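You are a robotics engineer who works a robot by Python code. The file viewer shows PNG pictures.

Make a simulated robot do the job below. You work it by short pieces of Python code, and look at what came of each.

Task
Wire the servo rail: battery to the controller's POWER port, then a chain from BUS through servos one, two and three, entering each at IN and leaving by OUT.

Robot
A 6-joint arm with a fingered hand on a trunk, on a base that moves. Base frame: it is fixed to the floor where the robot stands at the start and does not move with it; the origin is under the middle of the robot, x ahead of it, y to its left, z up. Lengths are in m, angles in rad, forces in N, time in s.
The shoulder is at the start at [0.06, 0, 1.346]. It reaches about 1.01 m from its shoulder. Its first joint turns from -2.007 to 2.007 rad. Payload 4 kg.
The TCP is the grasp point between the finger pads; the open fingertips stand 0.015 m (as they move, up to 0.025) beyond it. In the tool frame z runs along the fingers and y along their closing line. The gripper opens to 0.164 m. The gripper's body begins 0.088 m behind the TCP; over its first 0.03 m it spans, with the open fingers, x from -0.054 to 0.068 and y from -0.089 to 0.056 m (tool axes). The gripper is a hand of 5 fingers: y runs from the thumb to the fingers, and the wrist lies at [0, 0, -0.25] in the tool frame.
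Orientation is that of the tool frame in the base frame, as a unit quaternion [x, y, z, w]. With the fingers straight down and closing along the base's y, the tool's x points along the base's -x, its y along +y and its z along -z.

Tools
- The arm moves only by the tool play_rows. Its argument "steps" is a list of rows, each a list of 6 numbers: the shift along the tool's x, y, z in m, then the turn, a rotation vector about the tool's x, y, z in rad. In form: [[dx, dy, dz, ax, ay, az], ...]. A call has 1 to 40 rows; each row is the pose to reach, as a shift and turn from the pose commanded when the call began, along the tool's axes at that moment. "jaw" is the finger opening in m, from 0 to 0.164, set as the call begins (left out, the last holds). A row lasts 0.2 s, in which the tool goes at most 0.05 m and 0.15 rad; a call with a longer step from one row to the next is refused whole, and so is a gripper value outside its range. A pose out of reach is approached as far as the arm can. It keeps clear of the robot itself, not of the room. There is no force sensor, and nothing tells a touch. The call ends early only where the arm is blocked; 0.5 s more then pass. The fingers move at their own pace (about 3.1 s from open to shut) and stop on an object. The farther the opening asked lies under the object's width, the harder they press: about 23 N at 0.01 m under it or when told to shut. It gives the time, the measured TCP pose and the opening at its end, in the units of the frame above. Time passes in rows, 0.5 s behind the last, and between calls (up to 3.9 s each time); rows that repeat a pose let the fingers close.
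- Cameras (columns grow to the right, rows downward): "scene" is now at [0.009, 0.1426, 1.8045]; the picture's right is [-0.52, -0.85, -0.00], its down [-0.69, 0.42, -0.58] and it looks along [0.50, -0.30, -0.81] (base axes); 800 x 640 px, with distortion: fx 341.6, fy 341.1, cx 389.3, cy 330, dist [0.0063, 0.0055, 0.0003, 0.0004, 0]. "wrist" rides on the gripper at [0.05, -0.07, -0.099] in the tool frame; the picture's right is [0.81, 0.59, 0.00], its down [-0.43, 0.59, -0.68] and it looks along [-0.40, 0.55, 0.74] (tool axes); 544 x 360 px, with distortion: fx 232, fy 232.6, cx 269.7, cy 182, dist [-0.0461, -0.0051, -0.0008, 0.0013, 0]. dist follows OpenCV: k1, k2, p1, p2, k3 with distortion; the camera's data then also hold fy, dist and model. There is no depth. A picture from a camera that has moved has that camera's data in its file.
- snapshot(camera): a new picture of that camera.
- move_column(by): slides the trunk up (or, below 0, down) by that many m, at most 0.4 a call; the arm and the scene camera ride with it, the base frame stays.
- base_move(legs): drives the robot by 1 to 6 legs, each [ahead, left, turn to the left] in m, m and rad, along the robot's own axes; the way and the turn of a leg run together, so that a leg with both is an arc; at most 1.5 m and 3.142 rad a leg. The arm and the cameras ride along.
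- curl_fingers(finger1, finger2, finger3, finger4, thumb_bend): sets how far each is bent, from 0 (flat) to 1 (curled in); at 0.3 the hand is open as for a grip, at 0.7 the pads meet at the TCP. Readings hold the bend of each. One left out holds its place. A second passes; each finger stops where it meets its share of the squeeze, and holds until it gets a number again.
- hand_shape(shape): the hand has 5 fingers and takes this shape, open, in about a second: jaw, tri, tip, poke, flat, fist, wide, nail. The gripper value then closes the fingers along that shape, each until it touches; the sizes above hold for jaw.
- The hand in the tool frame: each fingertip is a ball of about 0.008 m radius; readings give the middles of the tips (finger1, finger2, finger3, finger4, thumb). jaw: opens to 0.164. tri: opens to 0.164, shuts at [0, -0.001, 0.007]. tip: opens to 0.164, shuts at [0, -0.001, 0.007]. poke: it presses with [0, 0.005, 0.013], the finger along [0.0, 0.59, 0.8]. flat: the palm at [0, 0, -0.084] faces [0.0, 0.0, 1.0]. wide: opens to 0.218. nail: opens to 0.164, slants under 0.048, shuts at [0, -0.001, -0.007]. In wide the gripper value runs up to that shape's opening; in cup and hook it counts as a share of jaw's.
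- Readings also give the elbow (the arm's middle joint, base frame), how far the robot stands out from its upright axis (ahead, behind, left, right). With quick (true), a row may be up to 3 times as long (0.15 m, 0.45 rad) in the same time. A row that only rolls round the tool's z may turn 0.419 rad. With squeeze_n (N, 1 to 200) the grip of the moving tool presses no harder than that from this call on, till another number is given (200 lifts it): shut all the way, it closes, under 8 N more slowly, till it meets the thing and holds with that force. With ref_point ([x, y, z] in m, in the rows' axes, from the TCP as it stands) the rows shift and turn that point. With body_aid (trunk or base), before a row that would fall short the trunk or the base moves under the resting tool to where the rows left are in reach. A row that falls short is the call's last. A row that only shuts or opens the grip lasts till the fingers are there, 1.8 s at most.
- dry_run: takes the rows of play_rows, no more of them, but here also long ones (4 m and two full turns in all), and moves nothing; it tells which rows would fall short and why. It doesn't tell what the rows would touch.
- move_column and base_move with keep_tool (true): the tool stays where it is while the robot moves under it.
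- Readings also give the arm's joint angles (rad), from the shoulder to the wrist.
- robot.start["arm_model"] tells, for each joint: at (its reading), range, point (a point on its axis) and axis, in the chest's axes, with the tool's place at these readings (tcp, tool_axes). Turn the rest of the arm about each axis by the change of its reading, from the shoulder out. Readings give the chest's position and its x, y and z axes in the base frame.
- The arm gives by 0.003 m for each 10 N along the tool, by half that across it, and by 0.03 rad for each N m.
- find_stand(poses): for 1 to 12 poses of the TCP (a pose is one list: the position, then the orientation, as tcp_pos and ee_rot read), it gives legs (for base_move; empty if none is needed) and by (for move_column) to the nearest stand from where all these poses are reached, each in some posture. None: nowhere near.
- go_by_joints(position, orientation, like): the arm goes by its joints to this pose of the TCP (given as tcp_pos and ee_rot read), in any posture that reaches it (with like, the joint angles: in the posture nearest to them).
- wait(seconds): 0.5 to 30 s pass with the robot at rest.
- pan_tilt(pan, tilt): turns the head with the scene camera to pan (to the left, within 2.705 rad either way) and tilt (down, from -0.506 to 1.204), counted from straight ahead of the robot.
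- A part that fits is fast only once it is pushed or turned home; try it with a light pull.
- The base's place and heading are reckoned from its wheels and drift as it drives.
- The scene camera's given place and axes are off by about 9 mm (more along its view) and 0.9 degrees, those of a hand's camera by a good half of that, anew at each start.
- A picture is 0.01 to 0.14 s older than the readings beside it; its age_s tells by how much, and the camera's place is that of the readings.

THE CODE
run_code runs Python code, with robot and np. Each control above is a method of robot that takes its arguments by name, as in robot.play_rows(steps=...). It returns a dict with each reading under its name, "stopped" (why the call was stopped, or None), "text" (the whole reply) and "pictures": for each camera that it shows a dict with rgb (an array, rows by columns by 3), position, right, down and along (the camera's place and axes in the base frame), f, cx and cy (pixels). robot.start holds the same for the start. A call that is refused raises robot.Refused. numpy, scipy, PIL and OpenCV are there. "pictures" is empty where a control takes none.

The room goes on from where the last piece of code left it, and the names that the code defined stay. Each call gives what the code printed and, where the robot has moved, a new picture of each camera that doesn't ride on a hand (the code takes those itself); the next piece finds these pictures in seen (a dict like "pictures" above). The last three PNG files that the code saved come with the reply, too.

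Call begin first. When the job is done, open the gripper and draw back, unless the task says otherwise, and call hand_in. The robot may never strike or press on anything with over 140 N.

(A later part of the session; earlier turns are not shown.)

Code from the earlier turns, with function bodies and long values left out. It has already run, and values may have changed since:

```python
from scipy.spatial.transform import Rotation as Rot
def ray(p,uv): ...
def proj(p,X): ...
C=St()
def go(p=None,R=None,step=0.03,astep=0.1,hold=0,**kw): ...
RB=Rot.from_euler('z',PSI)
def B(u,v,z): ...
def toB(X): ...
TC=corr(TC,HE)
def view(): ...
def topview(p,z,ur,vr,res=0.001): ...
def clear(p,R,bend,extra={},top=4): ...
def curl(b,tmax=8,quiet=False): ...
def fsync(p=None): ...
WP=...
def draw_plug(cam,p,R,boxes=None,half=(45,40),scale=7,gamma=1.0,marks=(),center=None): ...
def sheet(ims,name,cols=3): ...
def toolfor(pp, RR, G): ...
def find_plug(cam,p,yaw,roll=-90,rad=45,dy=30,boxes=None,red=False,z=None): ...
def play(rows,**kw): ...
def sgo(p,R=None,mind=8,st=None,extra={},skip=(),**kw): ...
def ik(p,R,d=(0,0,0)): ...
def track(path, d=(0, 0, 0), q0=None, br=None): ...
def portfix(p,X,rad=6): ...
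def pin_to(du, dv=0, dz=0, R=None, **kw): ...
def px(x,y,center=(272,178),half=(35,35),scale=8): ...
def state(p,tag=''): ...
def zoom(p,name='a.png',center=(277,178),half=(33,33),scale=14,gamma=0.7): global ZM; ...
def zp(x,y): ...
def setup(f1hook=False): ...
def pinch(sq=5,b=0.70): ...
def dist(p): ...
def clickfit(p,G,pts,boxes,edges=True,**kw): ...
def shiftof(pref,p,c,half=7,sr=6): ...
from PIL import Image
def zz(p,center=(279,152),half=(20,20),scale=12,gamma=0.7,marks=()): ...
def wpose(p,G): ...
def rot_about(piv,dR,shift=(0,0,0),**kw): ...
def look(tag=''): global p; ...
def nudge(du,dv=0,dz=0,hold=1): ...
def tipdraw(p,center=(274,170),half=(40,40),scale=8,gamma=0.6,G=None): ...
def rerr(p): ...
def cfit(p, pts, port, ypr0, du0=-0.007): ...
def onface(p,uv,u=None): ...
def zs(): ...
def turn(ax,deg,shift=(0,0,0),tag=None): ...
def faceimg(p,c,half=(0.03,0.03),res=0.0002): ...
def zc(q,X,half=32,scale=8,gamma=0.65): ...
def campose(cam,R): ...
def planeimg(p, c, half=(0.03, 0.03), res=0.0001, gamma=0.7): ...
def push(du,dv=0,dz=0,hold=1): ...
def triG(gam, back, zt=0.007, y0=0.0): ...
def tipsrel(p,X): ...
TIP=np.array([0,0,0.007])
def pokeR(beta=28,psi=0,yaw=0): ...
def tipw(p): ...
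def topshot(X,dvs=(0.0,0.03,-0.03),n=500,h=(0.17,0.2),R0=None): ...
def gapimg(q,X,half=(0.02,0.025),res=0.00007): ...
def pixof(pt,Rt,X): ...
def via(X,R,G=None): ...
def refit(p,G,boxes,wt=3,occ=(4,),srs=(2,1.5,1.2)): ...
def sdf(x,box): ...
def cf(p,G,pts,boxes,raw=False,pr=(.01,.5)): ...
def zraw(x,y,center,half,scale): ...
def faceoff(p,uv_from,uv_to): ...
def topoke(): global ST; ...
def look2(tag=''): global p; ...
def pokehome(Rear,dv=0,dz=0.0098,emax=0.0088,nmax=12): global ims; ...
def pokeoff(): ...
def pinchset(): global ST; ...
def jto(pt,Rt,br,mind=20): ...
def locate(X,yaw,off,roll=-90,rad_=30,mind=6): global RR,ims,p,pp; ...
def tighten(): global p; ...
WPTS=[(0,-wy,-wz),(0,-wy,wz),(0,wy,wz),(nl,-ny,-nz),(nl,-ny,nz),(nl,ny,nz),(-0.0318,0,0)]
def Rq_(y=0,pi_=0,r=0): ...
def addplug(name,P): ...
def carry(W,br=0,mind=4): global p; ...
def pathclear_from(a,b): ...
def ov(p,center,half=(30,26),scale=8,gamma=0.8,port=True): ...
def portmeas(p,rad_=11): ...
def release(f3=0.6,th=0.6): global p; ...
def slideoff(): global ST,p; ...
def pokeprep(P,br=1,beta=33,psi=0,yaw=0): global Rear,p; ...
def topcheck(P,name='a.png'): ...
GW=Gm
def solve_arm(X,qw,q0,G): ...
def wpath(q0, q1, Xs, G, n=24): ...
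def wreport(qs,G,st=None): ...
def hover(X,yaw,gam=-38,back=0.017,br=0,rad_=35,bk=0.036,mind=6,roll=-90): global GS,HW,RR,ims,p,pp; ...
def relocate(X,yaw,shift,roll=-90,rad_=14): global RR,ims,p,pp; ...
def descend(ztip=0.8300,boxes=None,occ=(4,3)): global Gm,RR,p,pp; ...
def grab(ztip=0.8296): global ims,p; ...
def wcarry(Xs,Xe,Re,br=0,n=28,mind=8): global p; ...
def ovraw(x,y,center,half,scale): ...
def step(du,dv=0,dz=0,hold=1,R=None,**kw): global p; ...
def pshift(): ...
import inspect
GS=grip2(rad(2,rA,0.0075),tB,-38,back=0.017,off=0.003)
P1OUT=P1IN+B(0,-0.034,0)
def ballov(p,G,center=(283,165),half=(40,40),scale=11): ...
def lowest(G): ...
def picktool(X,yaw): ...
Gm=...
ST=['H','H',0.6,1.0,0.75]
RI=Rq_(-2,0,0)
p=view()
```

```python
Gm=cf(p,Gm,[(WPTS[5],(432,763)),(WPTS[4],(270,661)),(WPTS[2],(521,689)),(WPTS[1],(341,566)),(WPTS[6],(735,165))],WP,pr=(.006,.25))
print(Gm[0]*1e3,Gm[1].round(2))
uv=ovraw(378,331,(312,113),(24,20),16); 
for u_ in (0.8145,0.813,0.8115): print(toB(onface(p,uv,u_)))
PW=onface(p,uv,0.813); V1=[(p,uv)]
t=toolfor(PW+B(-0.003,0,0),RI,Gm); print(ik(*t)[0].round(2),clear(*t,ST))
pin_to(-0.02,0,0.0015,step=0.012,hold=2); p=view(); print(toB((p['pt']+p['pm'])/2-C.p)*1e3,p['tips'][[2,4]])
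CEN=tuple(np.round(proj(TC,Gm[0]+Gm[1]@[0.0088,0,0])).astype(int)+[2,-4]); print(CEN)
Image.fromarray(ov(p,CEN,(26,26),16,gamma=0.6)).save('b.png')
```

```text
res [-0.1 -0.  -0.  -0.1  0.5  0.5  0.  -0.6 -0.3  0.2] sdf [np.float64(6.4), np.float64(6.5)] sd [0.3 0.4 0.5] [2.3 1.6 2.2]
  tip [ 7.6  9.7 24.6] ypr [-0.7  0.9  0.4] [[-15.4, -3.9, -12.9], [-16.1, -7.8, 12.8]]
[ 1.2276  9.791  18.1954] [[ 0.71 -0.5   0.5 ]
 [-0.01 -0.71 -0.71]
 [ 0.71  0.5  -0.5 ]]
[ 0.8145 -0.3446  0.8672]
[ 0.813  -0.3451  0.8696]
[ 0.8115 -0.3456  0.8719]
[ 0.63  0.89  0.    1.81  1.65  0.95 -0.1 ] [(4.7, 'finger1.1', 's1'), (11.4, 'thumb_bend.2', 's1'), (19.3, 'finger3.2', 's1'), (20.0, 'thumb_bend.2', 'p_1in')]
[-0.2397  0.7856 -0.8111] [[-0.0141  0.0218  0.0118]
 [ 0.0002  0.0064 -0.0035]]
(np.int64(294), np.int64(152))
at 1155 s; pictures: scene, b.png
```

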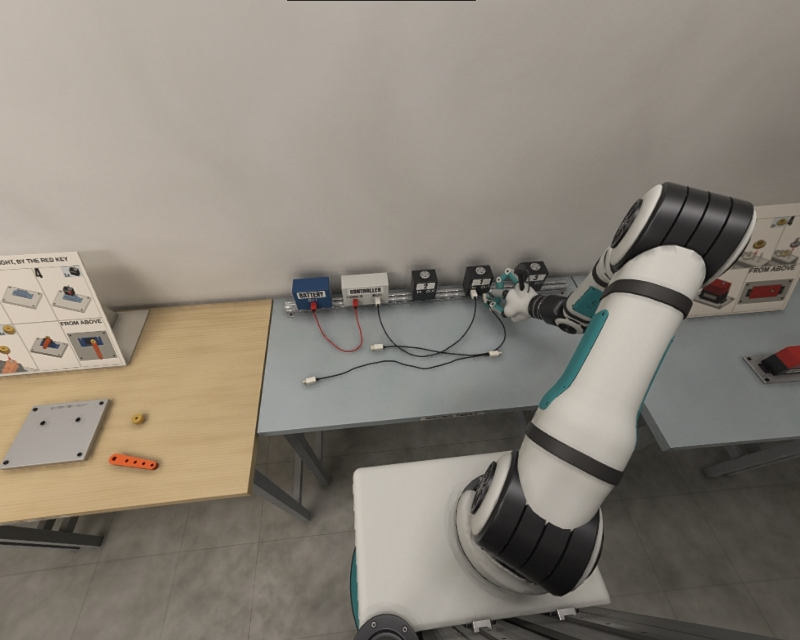

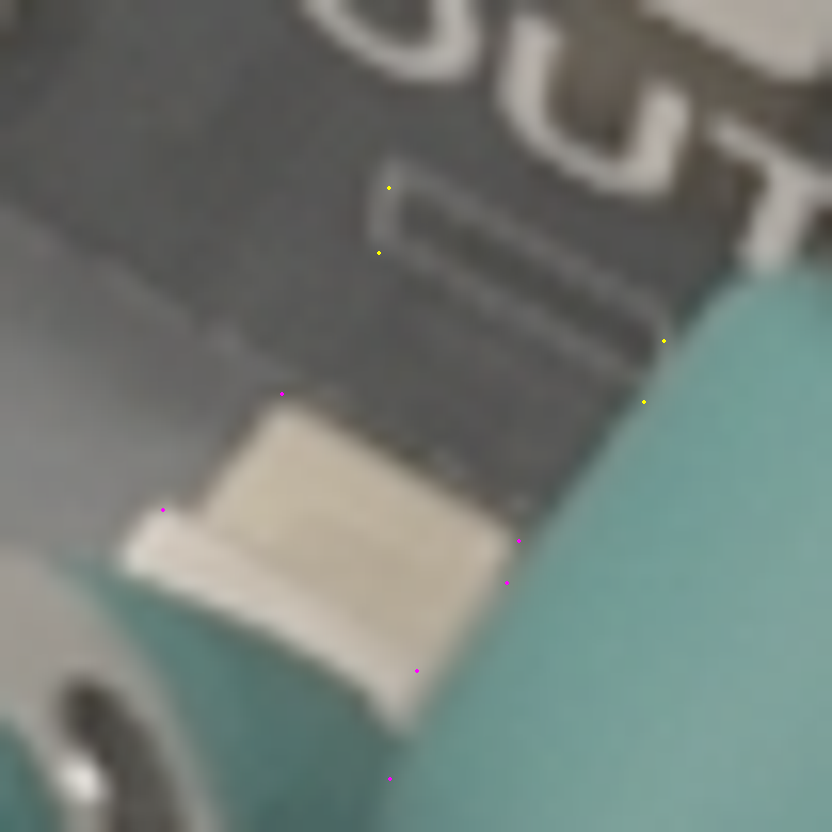

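```python
uv=ovraw(521,281,CEN,(26,26),16); V1.append((p,uv))
for u_ in (0.8145,0.813,0.8115,0.810): print(toB(onface(p,uv,u_)))
PW=B(0.8125,-0.3452,0.8712)
pref=p; SHP=np.array([0,0.0061,0.0065]); CEN=(291,156); ims=[]
step(-14,0,1); step(-12,0,1); step(-10.5,0,1); e=step(-9.2,0,1)
sheet(ims,'a.png',2)
```

```text
[ 0.8145 -0.3446  0.8679]
[ 0.813  -0.345   0.8709]
[ 0.8115 -0.3455  0.874 ]
[ 0.81  -0.346  0.877]
(-14, 0, 1) err [0.5 0.6 0.1] tips [[-14.1, 21.8, 11.8], [0.2, 6.4, -3.5]] shift [0.  0.2]
(-12, 0, 1) err [ 0.3 -0.5 -0.5] tips [[-14.1, 21.8, 11.8], [0.2, 6.4, -3.5]] shift [0. 0.]
(-10.5, 0, 1) err [-0.7 -0.2  0.1] tips [[-14.1, 21.8, 11.8], [0.2, 6.4, -3.5]] shift [0. 0.]
(-9.2, 0, 1) err [ 0.5  1.3 -0.5] tips [[-16.7, 14.9, 10.7], [-0.4, 12.1, -8.1]] shift [-6.   3.6]
at 1158 s; pictures: scene, a.png
```

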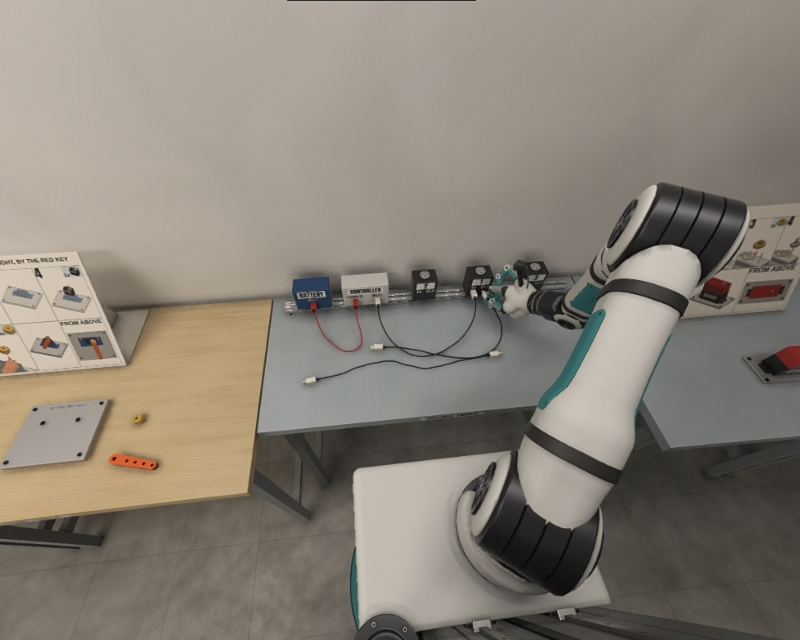

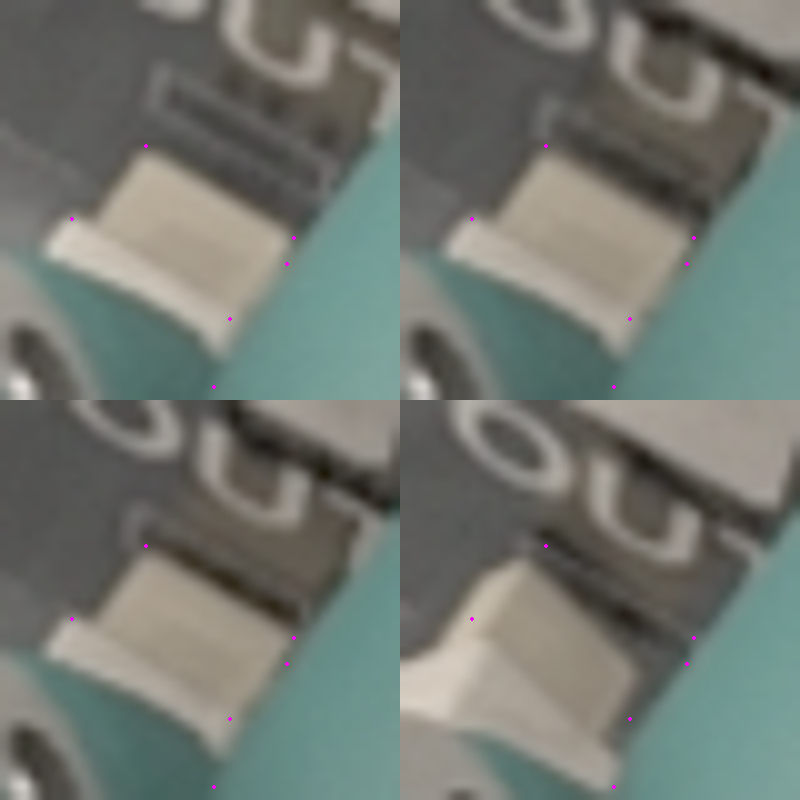

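```python
go(C.p+B(-0.012,0,0),step=0.006,hold=1); p=view(); print(p['tips'][[2,4]],dist(p),C.r['bend'])
zoom(p,'a.png',center=(275,178),half=(42,42),scale=11,gamma=0.8); Image.fromarray(p['rgb']).resize((1088,720),Image.LANCZOS).save('w.png')
```

```text
[[-0.0113  0.0045  0.0062]
 [-0.0004  0.004  -0.0027]] 14.080838043241602 [0.75, 0.75, 0.69, 1.0, 0.77]
at 1160 s; pictures: scene, a.png, w.png
```

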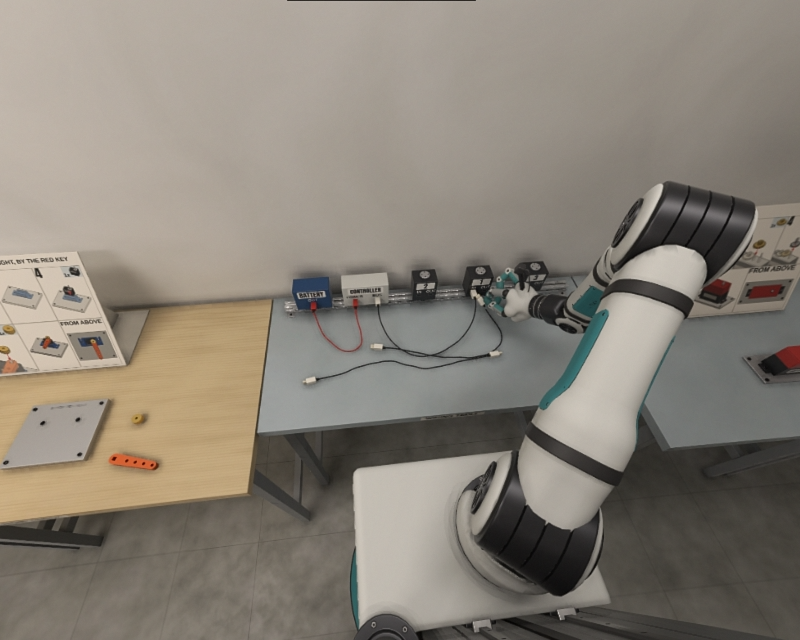

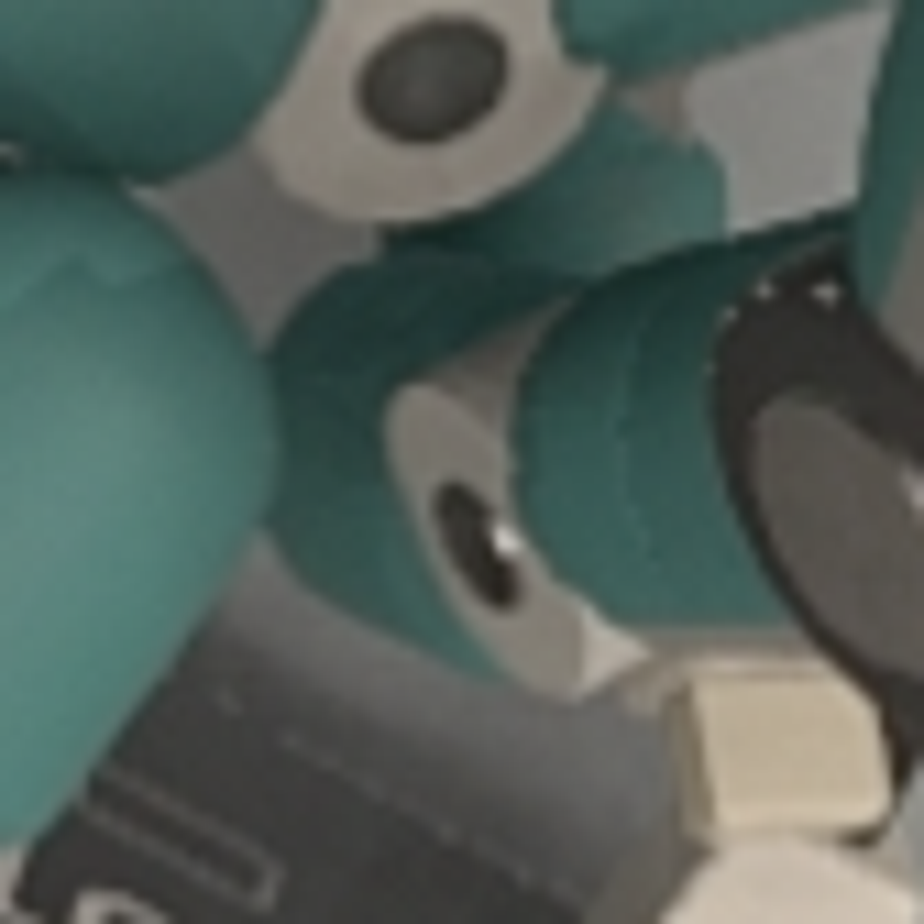

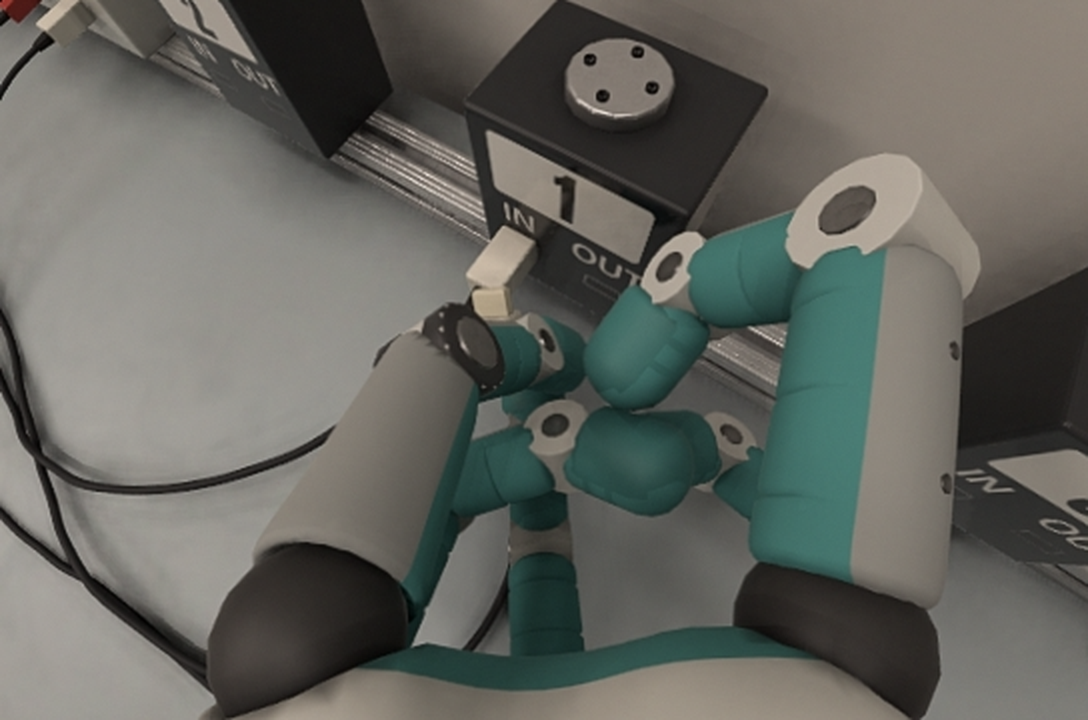

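```python
s=robot.snapshot(camera='scene')['pictures']['scene']
Image.fromarray(s['rgb'][255:375,430:570]).resize((1120,960),Image.LANCZOS).save('a.png')
Image.fromarray(ov(p,(255,175),(70,65),7,gamma=0.7,port=False)).save('b.png')
```

```text
at 1161 s; pictures: a.png, b.png
```

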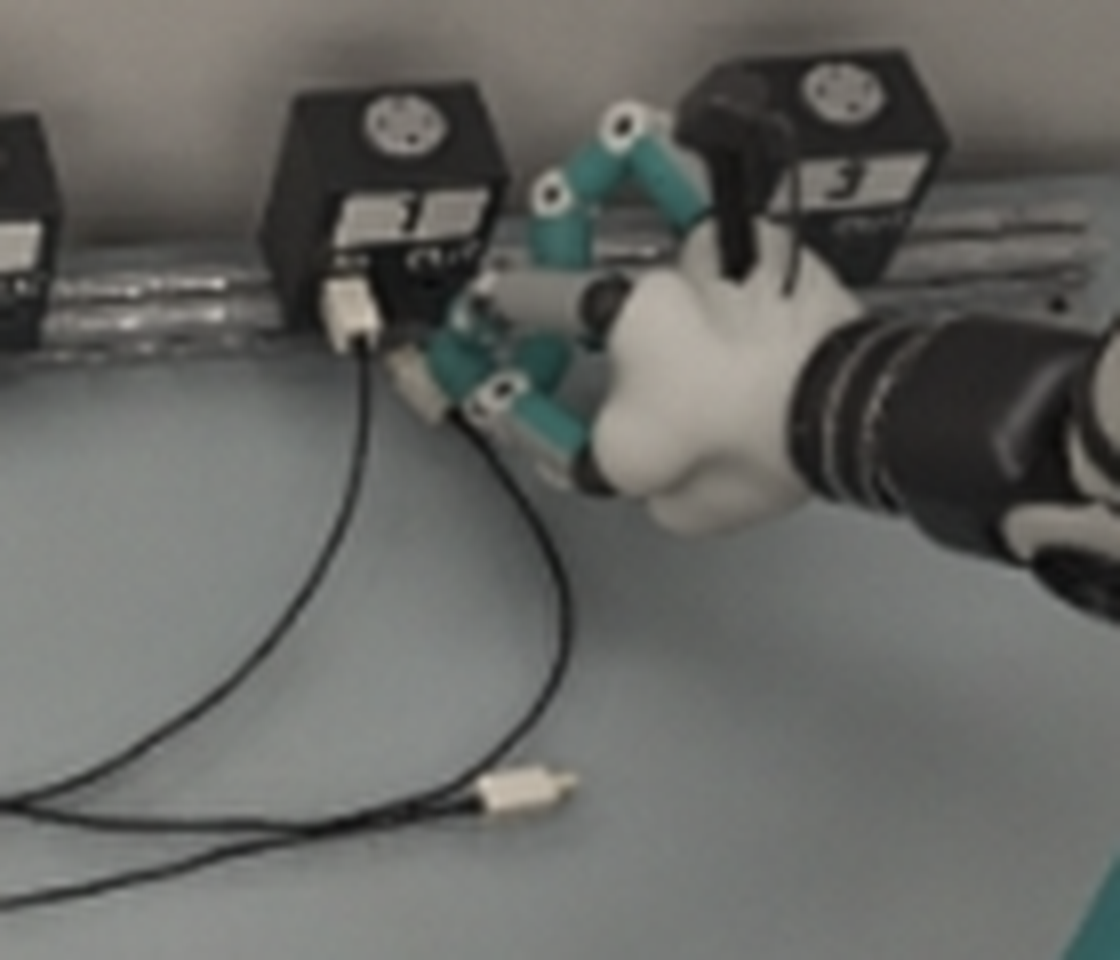

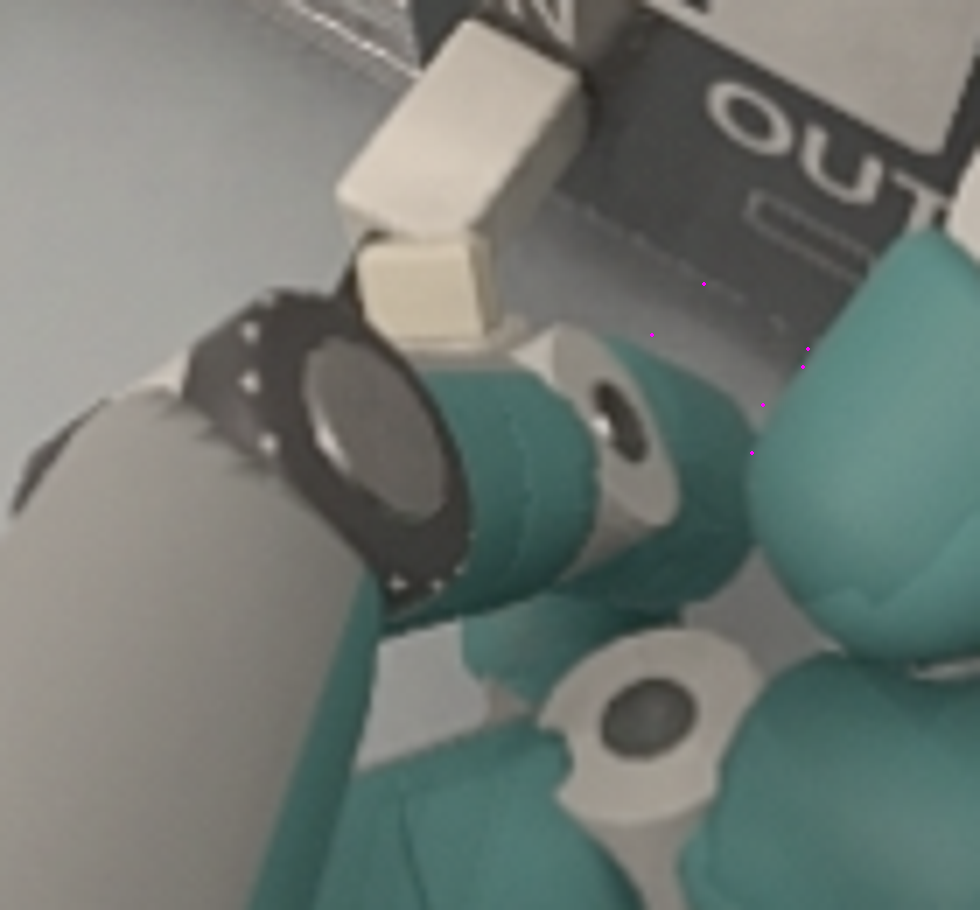

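```python
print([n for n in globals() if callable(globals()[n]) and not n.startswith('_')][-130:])
o1,d1=ray(p,np.array([245.7,150.9])); 
sc=view('scene') if 'cam' in str(inspect.signature(view)) else None
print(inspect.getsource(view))
```

```text
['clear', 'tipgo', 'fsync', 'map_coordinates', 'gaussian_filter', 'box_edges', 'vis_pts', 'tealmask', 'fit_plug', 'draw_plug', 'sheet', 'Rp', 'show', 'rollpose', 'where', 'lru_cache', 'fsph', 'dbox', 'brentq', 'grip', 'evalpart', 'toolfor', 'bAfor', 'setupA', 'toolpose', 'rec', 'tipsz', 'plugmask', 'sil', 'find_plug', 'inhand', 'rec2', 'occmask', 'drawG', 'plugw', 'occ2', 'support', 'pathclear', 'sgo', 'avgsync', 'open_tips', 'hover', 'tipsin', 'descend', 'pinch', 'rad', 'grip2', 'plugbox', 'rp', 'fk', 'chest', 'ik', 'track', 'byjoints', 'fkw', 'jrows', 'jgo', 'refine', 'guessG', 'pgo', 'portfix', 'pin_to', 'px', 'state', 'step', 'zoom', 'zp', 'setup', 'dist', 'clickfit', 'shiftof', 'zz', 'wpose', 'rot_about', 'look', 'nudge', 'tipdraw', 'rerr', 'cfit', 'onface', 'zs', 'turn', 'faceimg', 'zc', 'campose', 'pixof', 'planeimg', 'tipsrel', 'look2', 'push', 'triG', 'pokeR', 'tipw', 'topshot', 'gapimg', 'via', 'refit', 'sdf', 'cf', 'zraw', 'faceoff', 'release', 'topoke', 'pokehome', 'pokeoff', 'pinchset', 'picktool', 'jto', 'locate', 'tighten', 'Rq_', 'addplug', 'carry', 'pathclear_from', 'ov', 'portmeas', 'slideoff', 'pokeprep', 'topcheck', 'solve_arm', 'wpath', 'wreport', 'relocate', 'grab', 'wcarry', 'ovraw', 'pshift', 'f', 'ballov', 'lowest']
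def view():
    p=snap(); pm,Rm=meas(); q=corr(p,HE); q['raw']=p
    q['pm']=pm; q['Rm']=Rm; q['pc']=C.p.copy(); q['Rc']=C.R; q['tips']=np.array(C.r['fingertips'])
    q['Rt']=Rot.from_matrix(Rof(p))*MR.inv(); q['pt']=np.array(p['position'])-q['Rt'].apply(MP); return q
at 1161 s; pictures: none, as the robot has not moved
```

```python
play([(C.p,C.R)],squeeze_n=12); curl([None,None,0.6,None,0.66]); ST=['H','H',0.6,1.0,0.68]
sgo(C.p+B(-0.015,-0.025,0.012),step=0.01,mind=3); sgo(C.p+B(-0.01,-0.01,0.04),step=0.015,hold=2); p=view()
Image.fromarray(p['rgb']).resize((1088,720),Image.LANCZOS).save('w.png')
```

```text
t 1163.9 bend [0.75, 0.75, 0.6, 1.0, 0.66] tips [[0.0257, -0.01, -0.032], [0.0158, 0.0214, -0.032], [-0.0163, 0.0233, 0.0061], [0.0196, 0.0062, -0.0472], [0.0006, -0.0125, 0.0024]]
at 1166 s; pictures: scene, w.png
```

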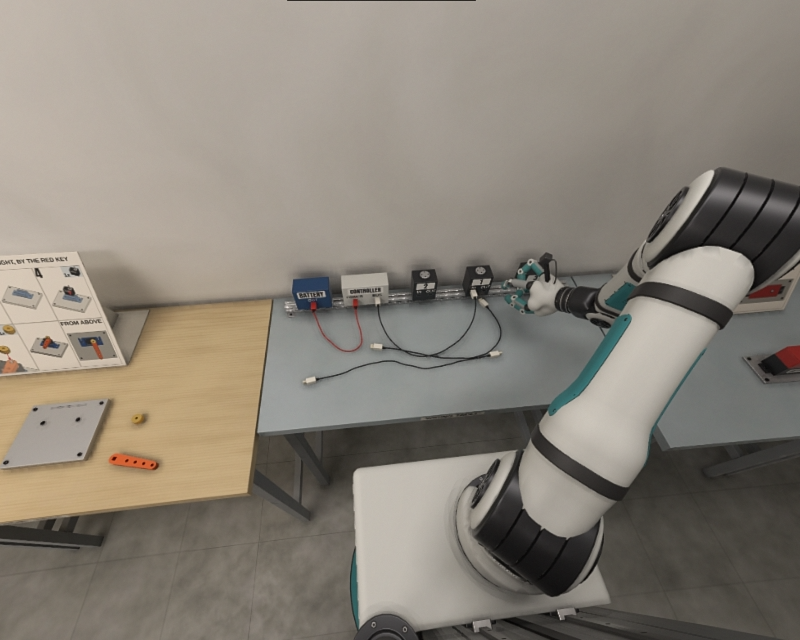

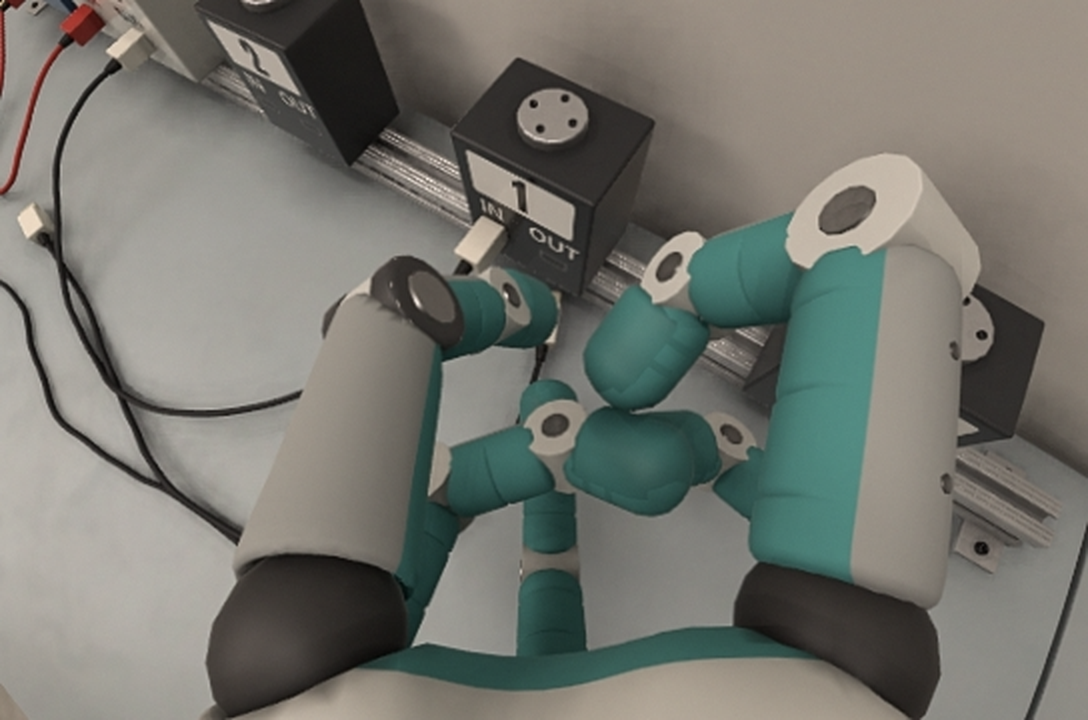

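```python
sgo(C.p+B(-0.055,-0.01,-0.01),step=0.015,hold=2); p=view()
Image.fromarray(p['rgb']).resize((1088,720),Image.LANCZOS).save('w.png')
topview(p,0.8266,(0.85,0.70),(-0.25,-0.45),res=0.0002).save('a.png')
```

```text
at 1167 s; pictures: scene, w.png, a.png
```

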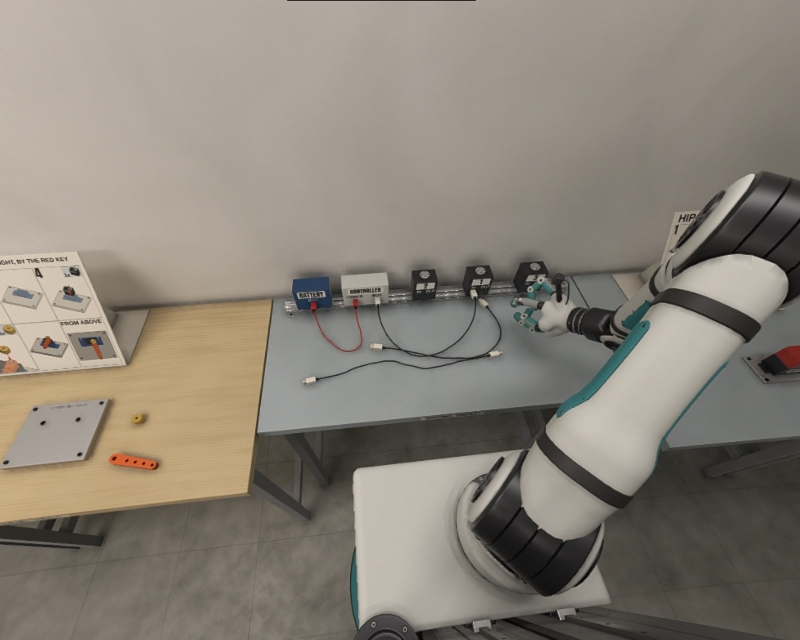

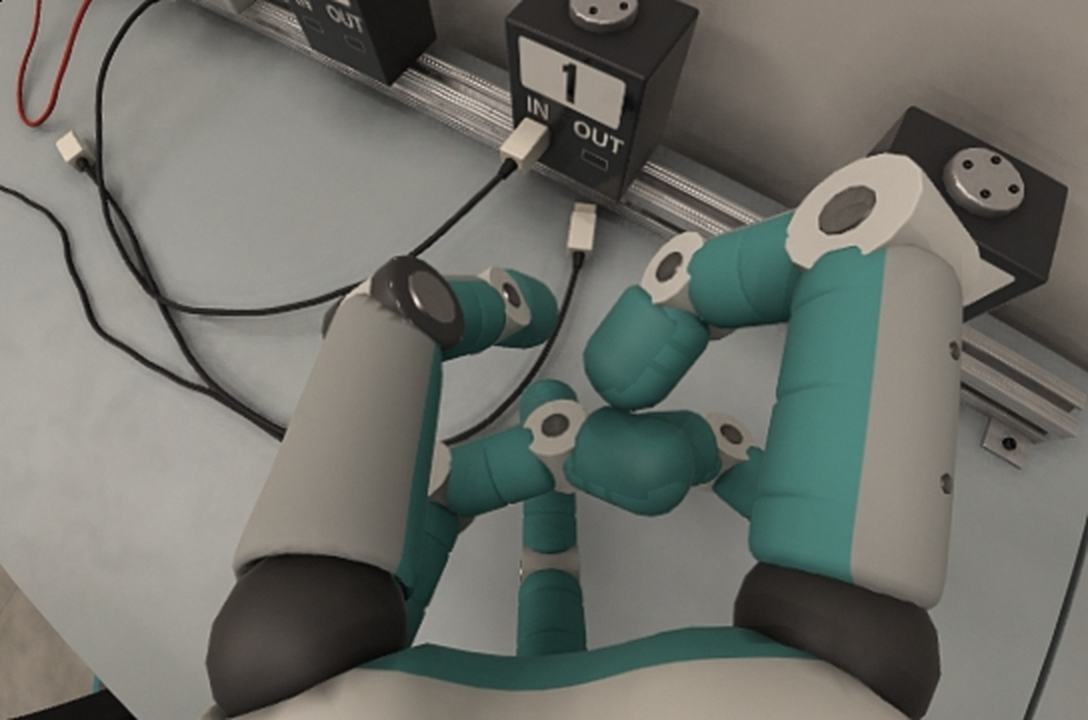

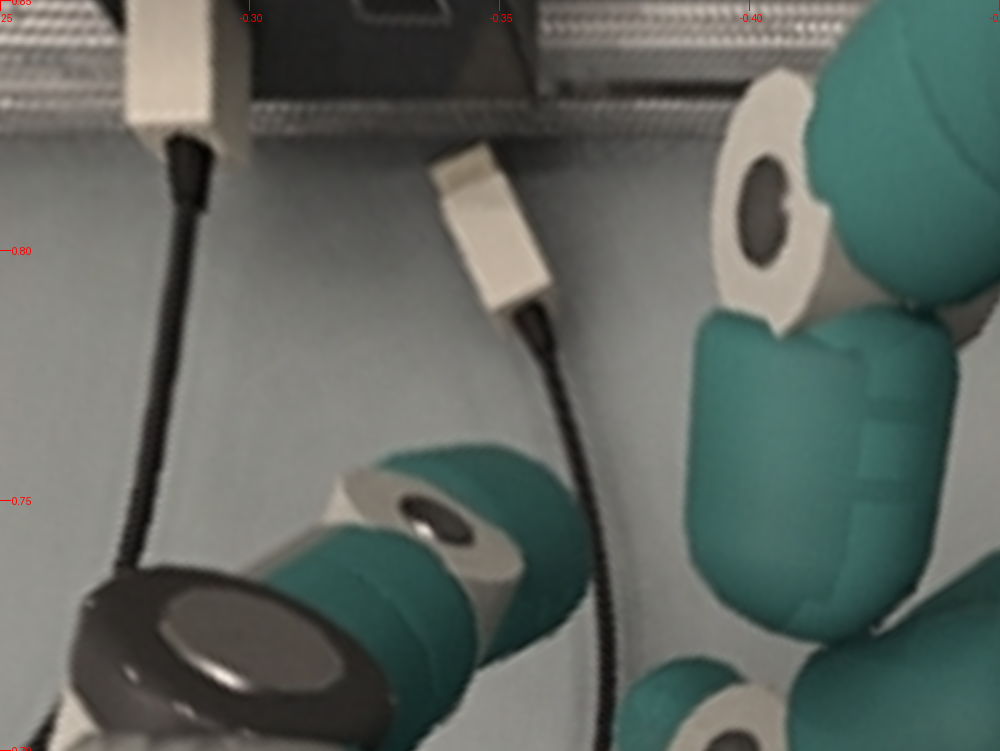

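```python
pp,RR=find_plug(p,B(0.809,-0.346,0.827),27,roll=0,rad=10); sheet([draw_plug(p,pp,RR,boxes=WP,scale=8)],'a.png',1)
DR=0
for DY in (21,10):
  for u_ in (0.809,0.78,0.76,0.74):
    pt,Rt=picktool(B(u_,-0.36,0.827),27); print(DY,u_,ik(pt,Rt)[0].round(2),[c for c in clear(pt,Rt,ST,top=8) if c[2]!='bench'][:3])
Rx=Rot.from_euler('x',90,degrees=True).as_matrix()
G_a=(np.array([0.0624,10.2474,18.3332])*1e-3,Rot.from_matrix(np.array([[0.64,-0.55,0.53],[0.16,-0.58,-0.8],[0.75,0.59,-0.28]])).as_matrix())
for nm,G_ in (('GW',GW),('aR',G_a),('GS',GS[:2])):
    Gf=(G_[0],G_[1]@Rx); t=toolfor(P1OUT+B(-0.003,0,0),Rq_(0,0,0),Gf); print(nm,(Gf[1][:,2]).round(2),[q.round(2) for q in ik(*t)],clear(*t,['H','H',0.61,1.0,0.72]))
```

```text
fit n 74 rms px 0.56 sd [ 0.1936  0.1968 11.9431]
score 0.78
plug at [ 0.8087 -0.3463  0.827 ] yaw,pitch,roll [25.1  0.   0. ]
21 0.809 [ 0.64  0.97  0.    1.72  1.51  0.86 -1.55] [(6.8, 'finger2.1', 's1'), (8.6, 'finger3.2', 'rail'), (12.8, 'finger1.1', 'p_1in')]
21 0.78 [ 0.68  0.94  0.    1.8   1.52  0.87 -1.62] [(32.1, 'finger2.1', 's1'), (36.9, 'finger1.1', 'p_1in'), (36.9, 'finger3.2', 's1')]
21 0.76 [ 0.7   0.92  0.    1.85  1.52  0.88 -1.66] [(50.4, 'finger2.0', 's1'), (52.3, 'finger2.1', 'p_1in')]
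21 0.74 [ 0.73  0.9   0.    1.9   1.52  0.89 -1.7 ] [(62.8, 'finger2.1', 'p_1in')]
10 0.809 [ 0.61  0.92  0.    1.84  1.79  0.78 -1.66] [(4.6, 'finger1.1', 'p_1in'), (9.2, 'finger2.1', 's1'), (12.4, 'finger3.2', 'rail')]
10 0.78 [ 0.64  0.89  0.    1.92  1.8   0.8  -1.73] [(29.1, 'finger1.1', 'p_1in'), (34.7, 'finger2.1', 's1'), (41.2, 'finger3.2', 's1')]
10 0.76 [ 0.67  0.87  0.    1.97  1.8   0.81 -1.77] [(48.4, 'finger1.1', 'p_1in'), (54.0, 'finger2.1', 's1')]
10 0.74 [ 0.7   0.86  0.    2.02  1.8   0.83 -1.81] [(65.2, 'finger2.1', 'p_1in')]
GW [ 0.71  0.12 -0.69] [array([ 0.32,  0.66,  0.  ,  2.11,  2.94,  0.44, -1.63]), array([ 0.32,  0.66,  0.  ,  2.11, -0.2 , -0.44,  1.51])] [(-0.3, 'thumb_bend.2', 'p_1in'), (6.8, 'finger1.1', 's1'), (15.8, 'thumb_bend.2', 's1'), (20.4, 'finger2.1', 's1')]
aR [ 0.55  0.58 -0.6 ] [array([ 0.23,  0.73,  0.  ,  2.13, -2.97,  0.65, -2.44]), array([ 0.23,  0.73,  0.  ,  2.13,  0.17, -0.65,  0.7 ])] [(-12.9, 'thumb_bend.1', 'p_1in'), (3.1, 'finger1.1', 's1'), (7.2, 'finger2.1', 's1'), (9.4, 'thumb_bend.2', 's1')]
GS [ 0.67  0.43 -0.61] [array([ 0.32,  0.71,  0.  ,  2.13,  3.  ,  0.63, -2.08]), array([ 0.32,  0.71,  0.  ,  2.13, -0.14, -0.63,  1.06])] [(-8.8, 'thumb_bend.1', 'p_1in'), (6.5, 'finger1.1', 's1'), (11.6, 'thumb_bend.2', 's1'), (11.9, 'finger2.1', 's1')]
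at 1167 s; pictures: a.png
```

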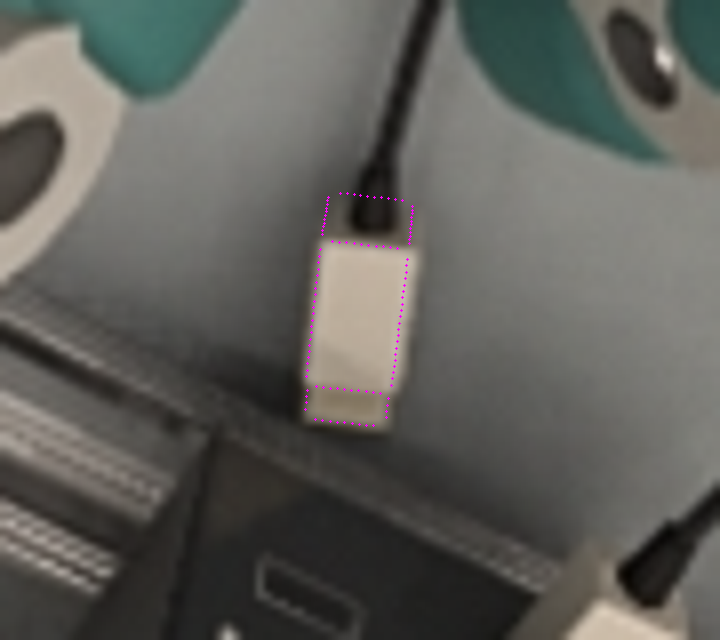

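```python
print(TIP)
STP=['H','H','H','H','P']
Xc=B(0.742,-0.3695,0.8205+0.0035+0.008)
for psi in (20,30,40,50):
  for yaw in (0,25,50):
    Rt=pokeR(33,psi,yaw); pt=Xc-Rt.apply(TIP); qs=ik(pt,Rt); qe=ik(pt+B(-0.08,-0.03,0),Rt)
    print(psi,yaw,[q[[4,5,6]].round(2) for q in qs],qe[0][[3,4,5,6]].round(2),clear(pt,Rt,STP,top=3))
print(C.r['joint angles'])
```

```text
[0.    0.    0.007]
20 0 [array([ 2.17,  0.93, -2.57]), array([-0.97, -0.93,  0.58])] [ 2.18  2.01  0.99 -2.64] [(-12.8, 'finger4.0', 'bench'), (3.5, 'thumb_bend.2', 'bench'), (6.4, 'cam', 'bench')]
20 25 [array([ 1.51,  1.01, -2.31]), array([-1.63, -1.01,  0.83])] [ 1.9   1.4   1.06 -2.4 ] [(-12.8, 'finger4.0', 'bench'), (3.5, 'thumb_bend.2', 'bench'), (6.4, 'cam', 'bench')]
20 50 [array([ 1.06,  1.26, -2.14]), array([-2.08, -1.26,  1.  ])] [ 1.57  0.97  1.28 -2.25] [(-12.8, 'finger4.0', 'bench'), (3.5, 'thumb_bend.2', 'bench'), (6.4, 'cam', 'bench')]
30 0 [array([ 2.02,  0.99, -2.35]), array([-1.12, -0.99,  0.8 ])] [ 2.11  1.87  1.04 -2.42] [(-24.4, 'finger4.0', 'bench'), (3.5, 'thumb_bend.2', 'bench'), (9.4, 'palm', 'bench')]
30 25 [array([ 1.41,  1.1 , -2.09]), array([-1.73, -1.1 ,  1.05])] [ 1.81  1.3   1.14 -2.18] [(-24.4, 'finger4.0', 'bench'), (3.5, 'thumb_bend.2', 'bench'), (9.4, 'palm', 'bench')]
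30 50 [array([ 1.  ,  1.37, -1.94]), array([-2.14, -1.37,  1.2 ])] [ 1.46  0.92  1.38 -2.05] [(-24.4, 'finger4.0', 'bench'), (3.5, 'thumb_bend.2', 'bench'), (9.4, 'palm', 'bench')]
40 0 [array([ 1.91,  1.06, -2.15]), array([-1.23, -1.06,  1.  ])] [ 2.05  1.76  1.11 -2.21] [(-35.1, 'finger4.0', 'bench'), (3.0, 'palm', 'bench'), (3.5, 'thumb_bend.2', 'bench')]
40 25 [array([ 1.35,  1.2 , -1.9 ]), array([-1.79, -1.2 ,  1.24])] [ 1.72  1.23  1.24 -1.98] [(-35.1, 'finger4.0', 'bench'), (3.0, 'palm', 'bench'), (3.5, 'thumb_bend.2', 'bench')]
40 50 [array([ 0.97,  1.49, -1.75]), array([-2.17, -1.49,  1.39])] [ 1.35  0.88  1.49 -1.87] [(-35.1, 'finger4.0', 'bench'), (3.0, 'palm', 'bench'), (3.5, 'thumb_bend.2', 'bench')]
50 0 [array([ 1.83,  1.15, -1.97]), array([-1.31, -1.15,  1.17])] [ 1.98  1.67  1.2  -2.03] [(-44.7, 'finger4.0', 'bench'), (-5.7, 'palm', 'bench'), (3.5, 'thumb_bend.2', 'bench')]
50 25 [array([ 1.31,  1.3 , -1.72]), array([-1.84, -1.3 ,  1.42])] [ 1.64  1.19  1.34 -1.81] [(-44.7, 'finger4.0', 'bench'), (-5.7, 'palm', 'bench'), (3.5, 'thumb_bend.2', 'bench')]
50 50 [array([ 0.96,  1.61, -1.57]), array([-2.18, -1.61,  1.58])] [ 1.24  0.86  1.6  -1.69] [(-44.7, 'finger4.0', 'bench'), (-5.7, 'palm', 'bench'), (3.5, 'thumb_bend.2', 'bench')]
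[0.836, 0.71, 0.0, 2.009, 1.482, 1.028, -0.122]
at 1167 s; pictures: none, as the robot has not moved
```

```python
def pressR(yaw,pitch,roll=0): return Rq_(yaw,pitch,roll)*RB.inv()*pokeR(33,0,0)
for pit in (20,30,40,50):
  for yaw in (25,50):
    Rt=pressR(yaw,pit); pt=Xc-Rt.apply(TIP); qs=ik(pt,Rt); qe=ik(pt+B(-0.08,-0.03,0),Rt)
    print(pit,yaw,[q[[4,5,6]].round(2) for q in qs],qe[0][[3,4,5,6]].round(2),clear(pt,Rt,STP,top=3))
```

```text
20 25 [array([ 1.47,  0.55, -2.39]), array([-1.67, -0.55,  0.76])] [ 2.08  1.46  0.6  -2.55] [(3.5, 'thumb_bend.2', 'bench'), (18.5, 'finger1.1', 'bench'), (18.5, 'finger4.1', 'bench')]
20 50 [array([ 1.  ,  0.8 , -2.32]), array([-2.14, -0.8 ,  0.83])] [ 1.86  0.98  0.81 -2.47] [(3.5, 'thumb_bend.2', 'bench'), (18.5, 'finger1.1', 'bench'), (18.5, 'finger4.1', 'bench')]
30 25 [array([ 1.07,  0.44, -1.94]), array([-2.07, -0.44,  1.2 ])] [ 2.05  1.16  0.46 -2.19] [(3.5, 'thumb_bend.2', 'bench'), (23.5, 'finger1.1', 'bench'), (23.5, 'finger4.1', 'bench')]
30 50 [array([ 0.79,  0.69, -2.08]), array([-2.36, -0.69,  1.06])] [ 1.88  0.81  0.68 -2.26] [(3.5, 'thumb_bend.2', 'bench'), (16.3, 'finger3.0', 's1'), (23.5, 'finger1.1', 'bench')]
40 25 [array([ 0.55,  0.45, -1.39]), array([-2.59, -0.45,  1.75])] [ 1.99  0.68  0.41 -1.66] [(3.5, 'thumb_bend.2', 'bench'), (14.9, 'finger2.1', 'p_1in'), (23.9, 'finger3.0', 's1')]
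40 50 [array([ 0.5 ,  0.63, -1.77]), array([-2.64, -0.63,  1.37])] [ 1.89  0.56  0.58 -1.97] [(3.5, 'thumb_bend.2', 'bench'), (5.8, 'finger3.0', 's1'), (27.9, 'finger1.1', 'bench')]
50 25 [array([ 0.17,  0.57, -0.98]), array([-2.97, -0.57,  2.16])] [ 1.92  0.22  0.48 -1.15] [(3.5, 'thumb_bend.2', 'bench'), (4.4, 'finger2.1', 'p_1in'), (15.0, 'finger3.0', 's1')]
50 50 [array([ 0.2 ,  0.64, -1.44]), array([-2.95, -0.64,  1.7 ])] [ 1.87  0.23  0.55 -1.6 ] [(-1.5, 'finger3.0', 's1'), (3.5, 'thumb_bend.2', 'bench'), (28.4, 'finger2.1', 'p_1in')]
at 1167 s; pictures: none, as the robot has not moved
```

```python
sgo(C.p+B(-0.02,0,0.04)); topoke()
Rt=pressR(25,22); pt=Xc-Rt.apply(TIP)
print(track([(C.p,C.R),(pt+[0,0,0.07],Rt)],br=0))
sgo(pt+B(-0.02,-0.01,0.07),Rt); sgo(pt+B(-0.02,-0.005,0.02),Rt,hold=2,squeeze_n=200); p=view(); fsync(p)
Image.fromarray(p['rgb']).resize((1088,720),Image.LANCZOS).save('w.png')
topview(p,0.8225,(0.83,0.68),(-0.28,-0.44),res=0.0002).save('a.png'); print(toB(tipw(p)))
```

```text
start [ 0.87  0.59  0.    2.07  1.42  1.05 -0.06] end [ 0.58  0.61  0.    1.97  1.21  0.55 -2.08] margins [1.09 0.91 0.49 1.44 0.36 0.92] min|q6| 0.55
[ 0.7229 -0.373   0.8508]
at 1184 s; pictures: scene, w.png, a.png
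```

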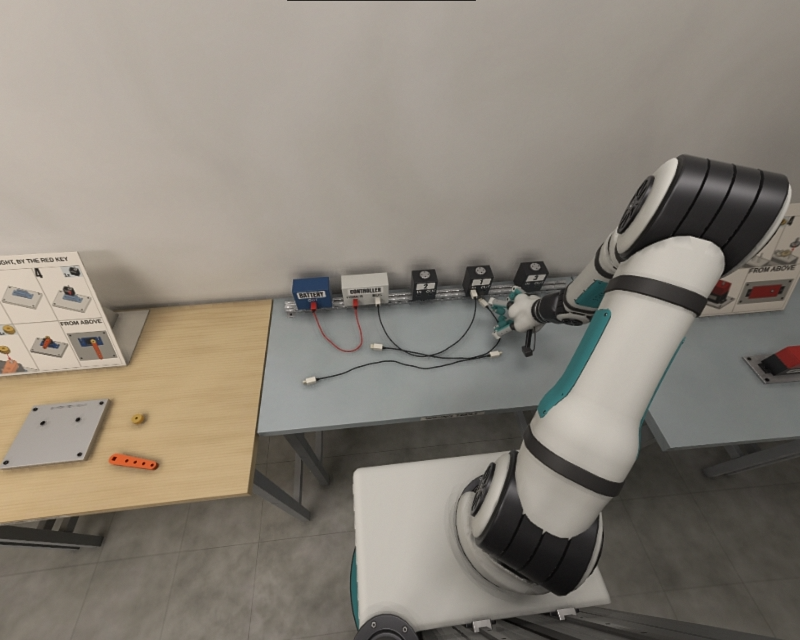

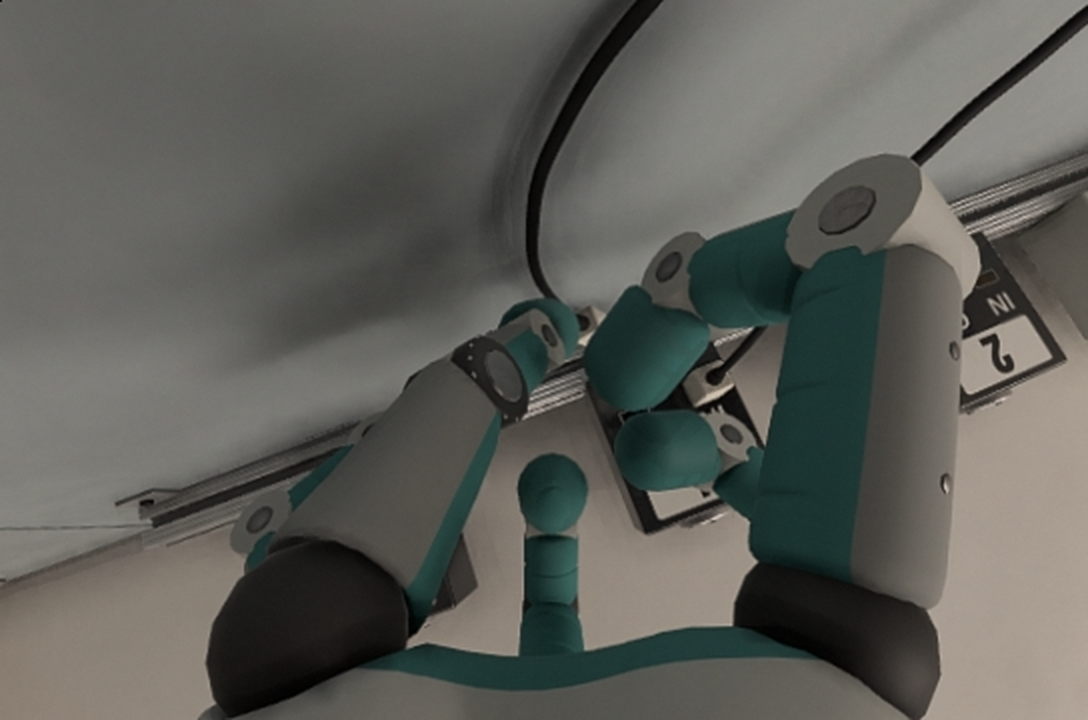

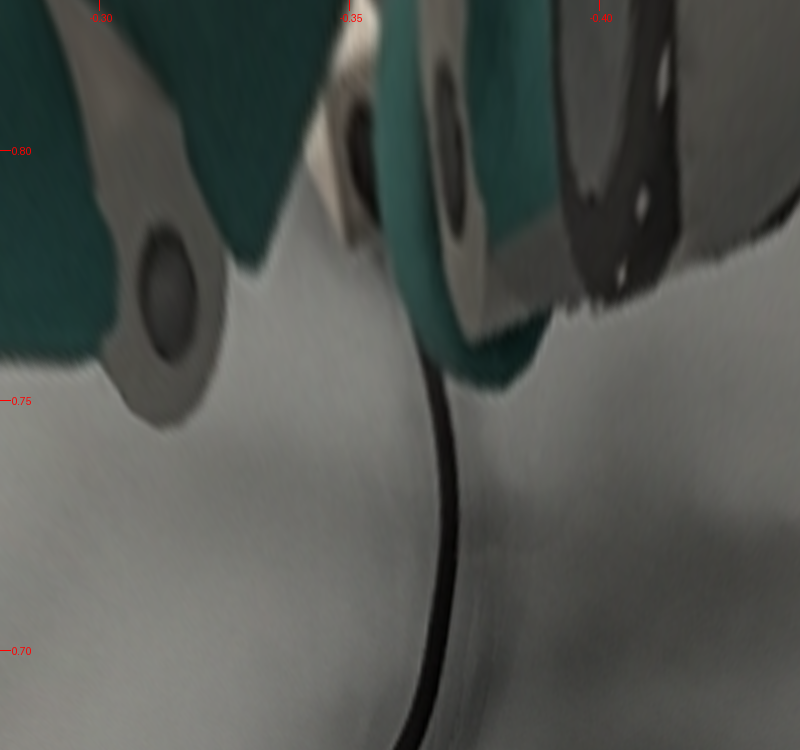

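```python
def tipto(X,**kw):
    go(X-C.R.apply(TIP)-EO,**kw)
def lk(tag=''):
    global p
    p=view(); print(tag,'err',toB(((p['pt']+p['pm'])/2-C.p)*1e3).round(1),'tip',toB(tipw(p)).round(4),(p['tips'][4]*1e3).round(1)); ims.append(np.array(Image.fromarray(zz(p,center=(280,155),half=(45,40),scale=4,gamma=0.7)).rotate(180)))
EO=np.zeros(3); ims=[]
tipto(B(0.742,-0.369,0.840),step=0.01,hold=1); lk()
EO=(tipw(p)-B(0.742,-0.369,0.840))*0.7; print(toB(EO)*1e3)
tipto(B(0.742,-0.369,0.8325),step=0.004,hold=1); lk()
tipto(B(0.742,-0.369,0.8295),step=0.004,hold=1); lk()
tipto(B(0.722,-0.371,0.8295),step=0.005,hold=1); lk()
sheet(ims,'a.png',4)
```

```text
err [-1.1 -0.1  0. ] tip [ 0.7414 -0.3683  0.8404] [0.2 0.6 7.1]
[-0.4465  0.4589  0.3132]
 err [-0.4  1.   0.1] tip [ 0.7435 -0.3675  0.8323] [0.2 0.6 7.1]
 err [0.  0.  0.4] tip [ 0.742  -0.3701  0.8305] [0.1 0.4 5.8]
 err [ 0.7 -0.3  1. ] tip [ 0.723  -0.3719  0.8307] [0.1 0.4 5.8]
at 1188 s; pictures: scene, a.png
```

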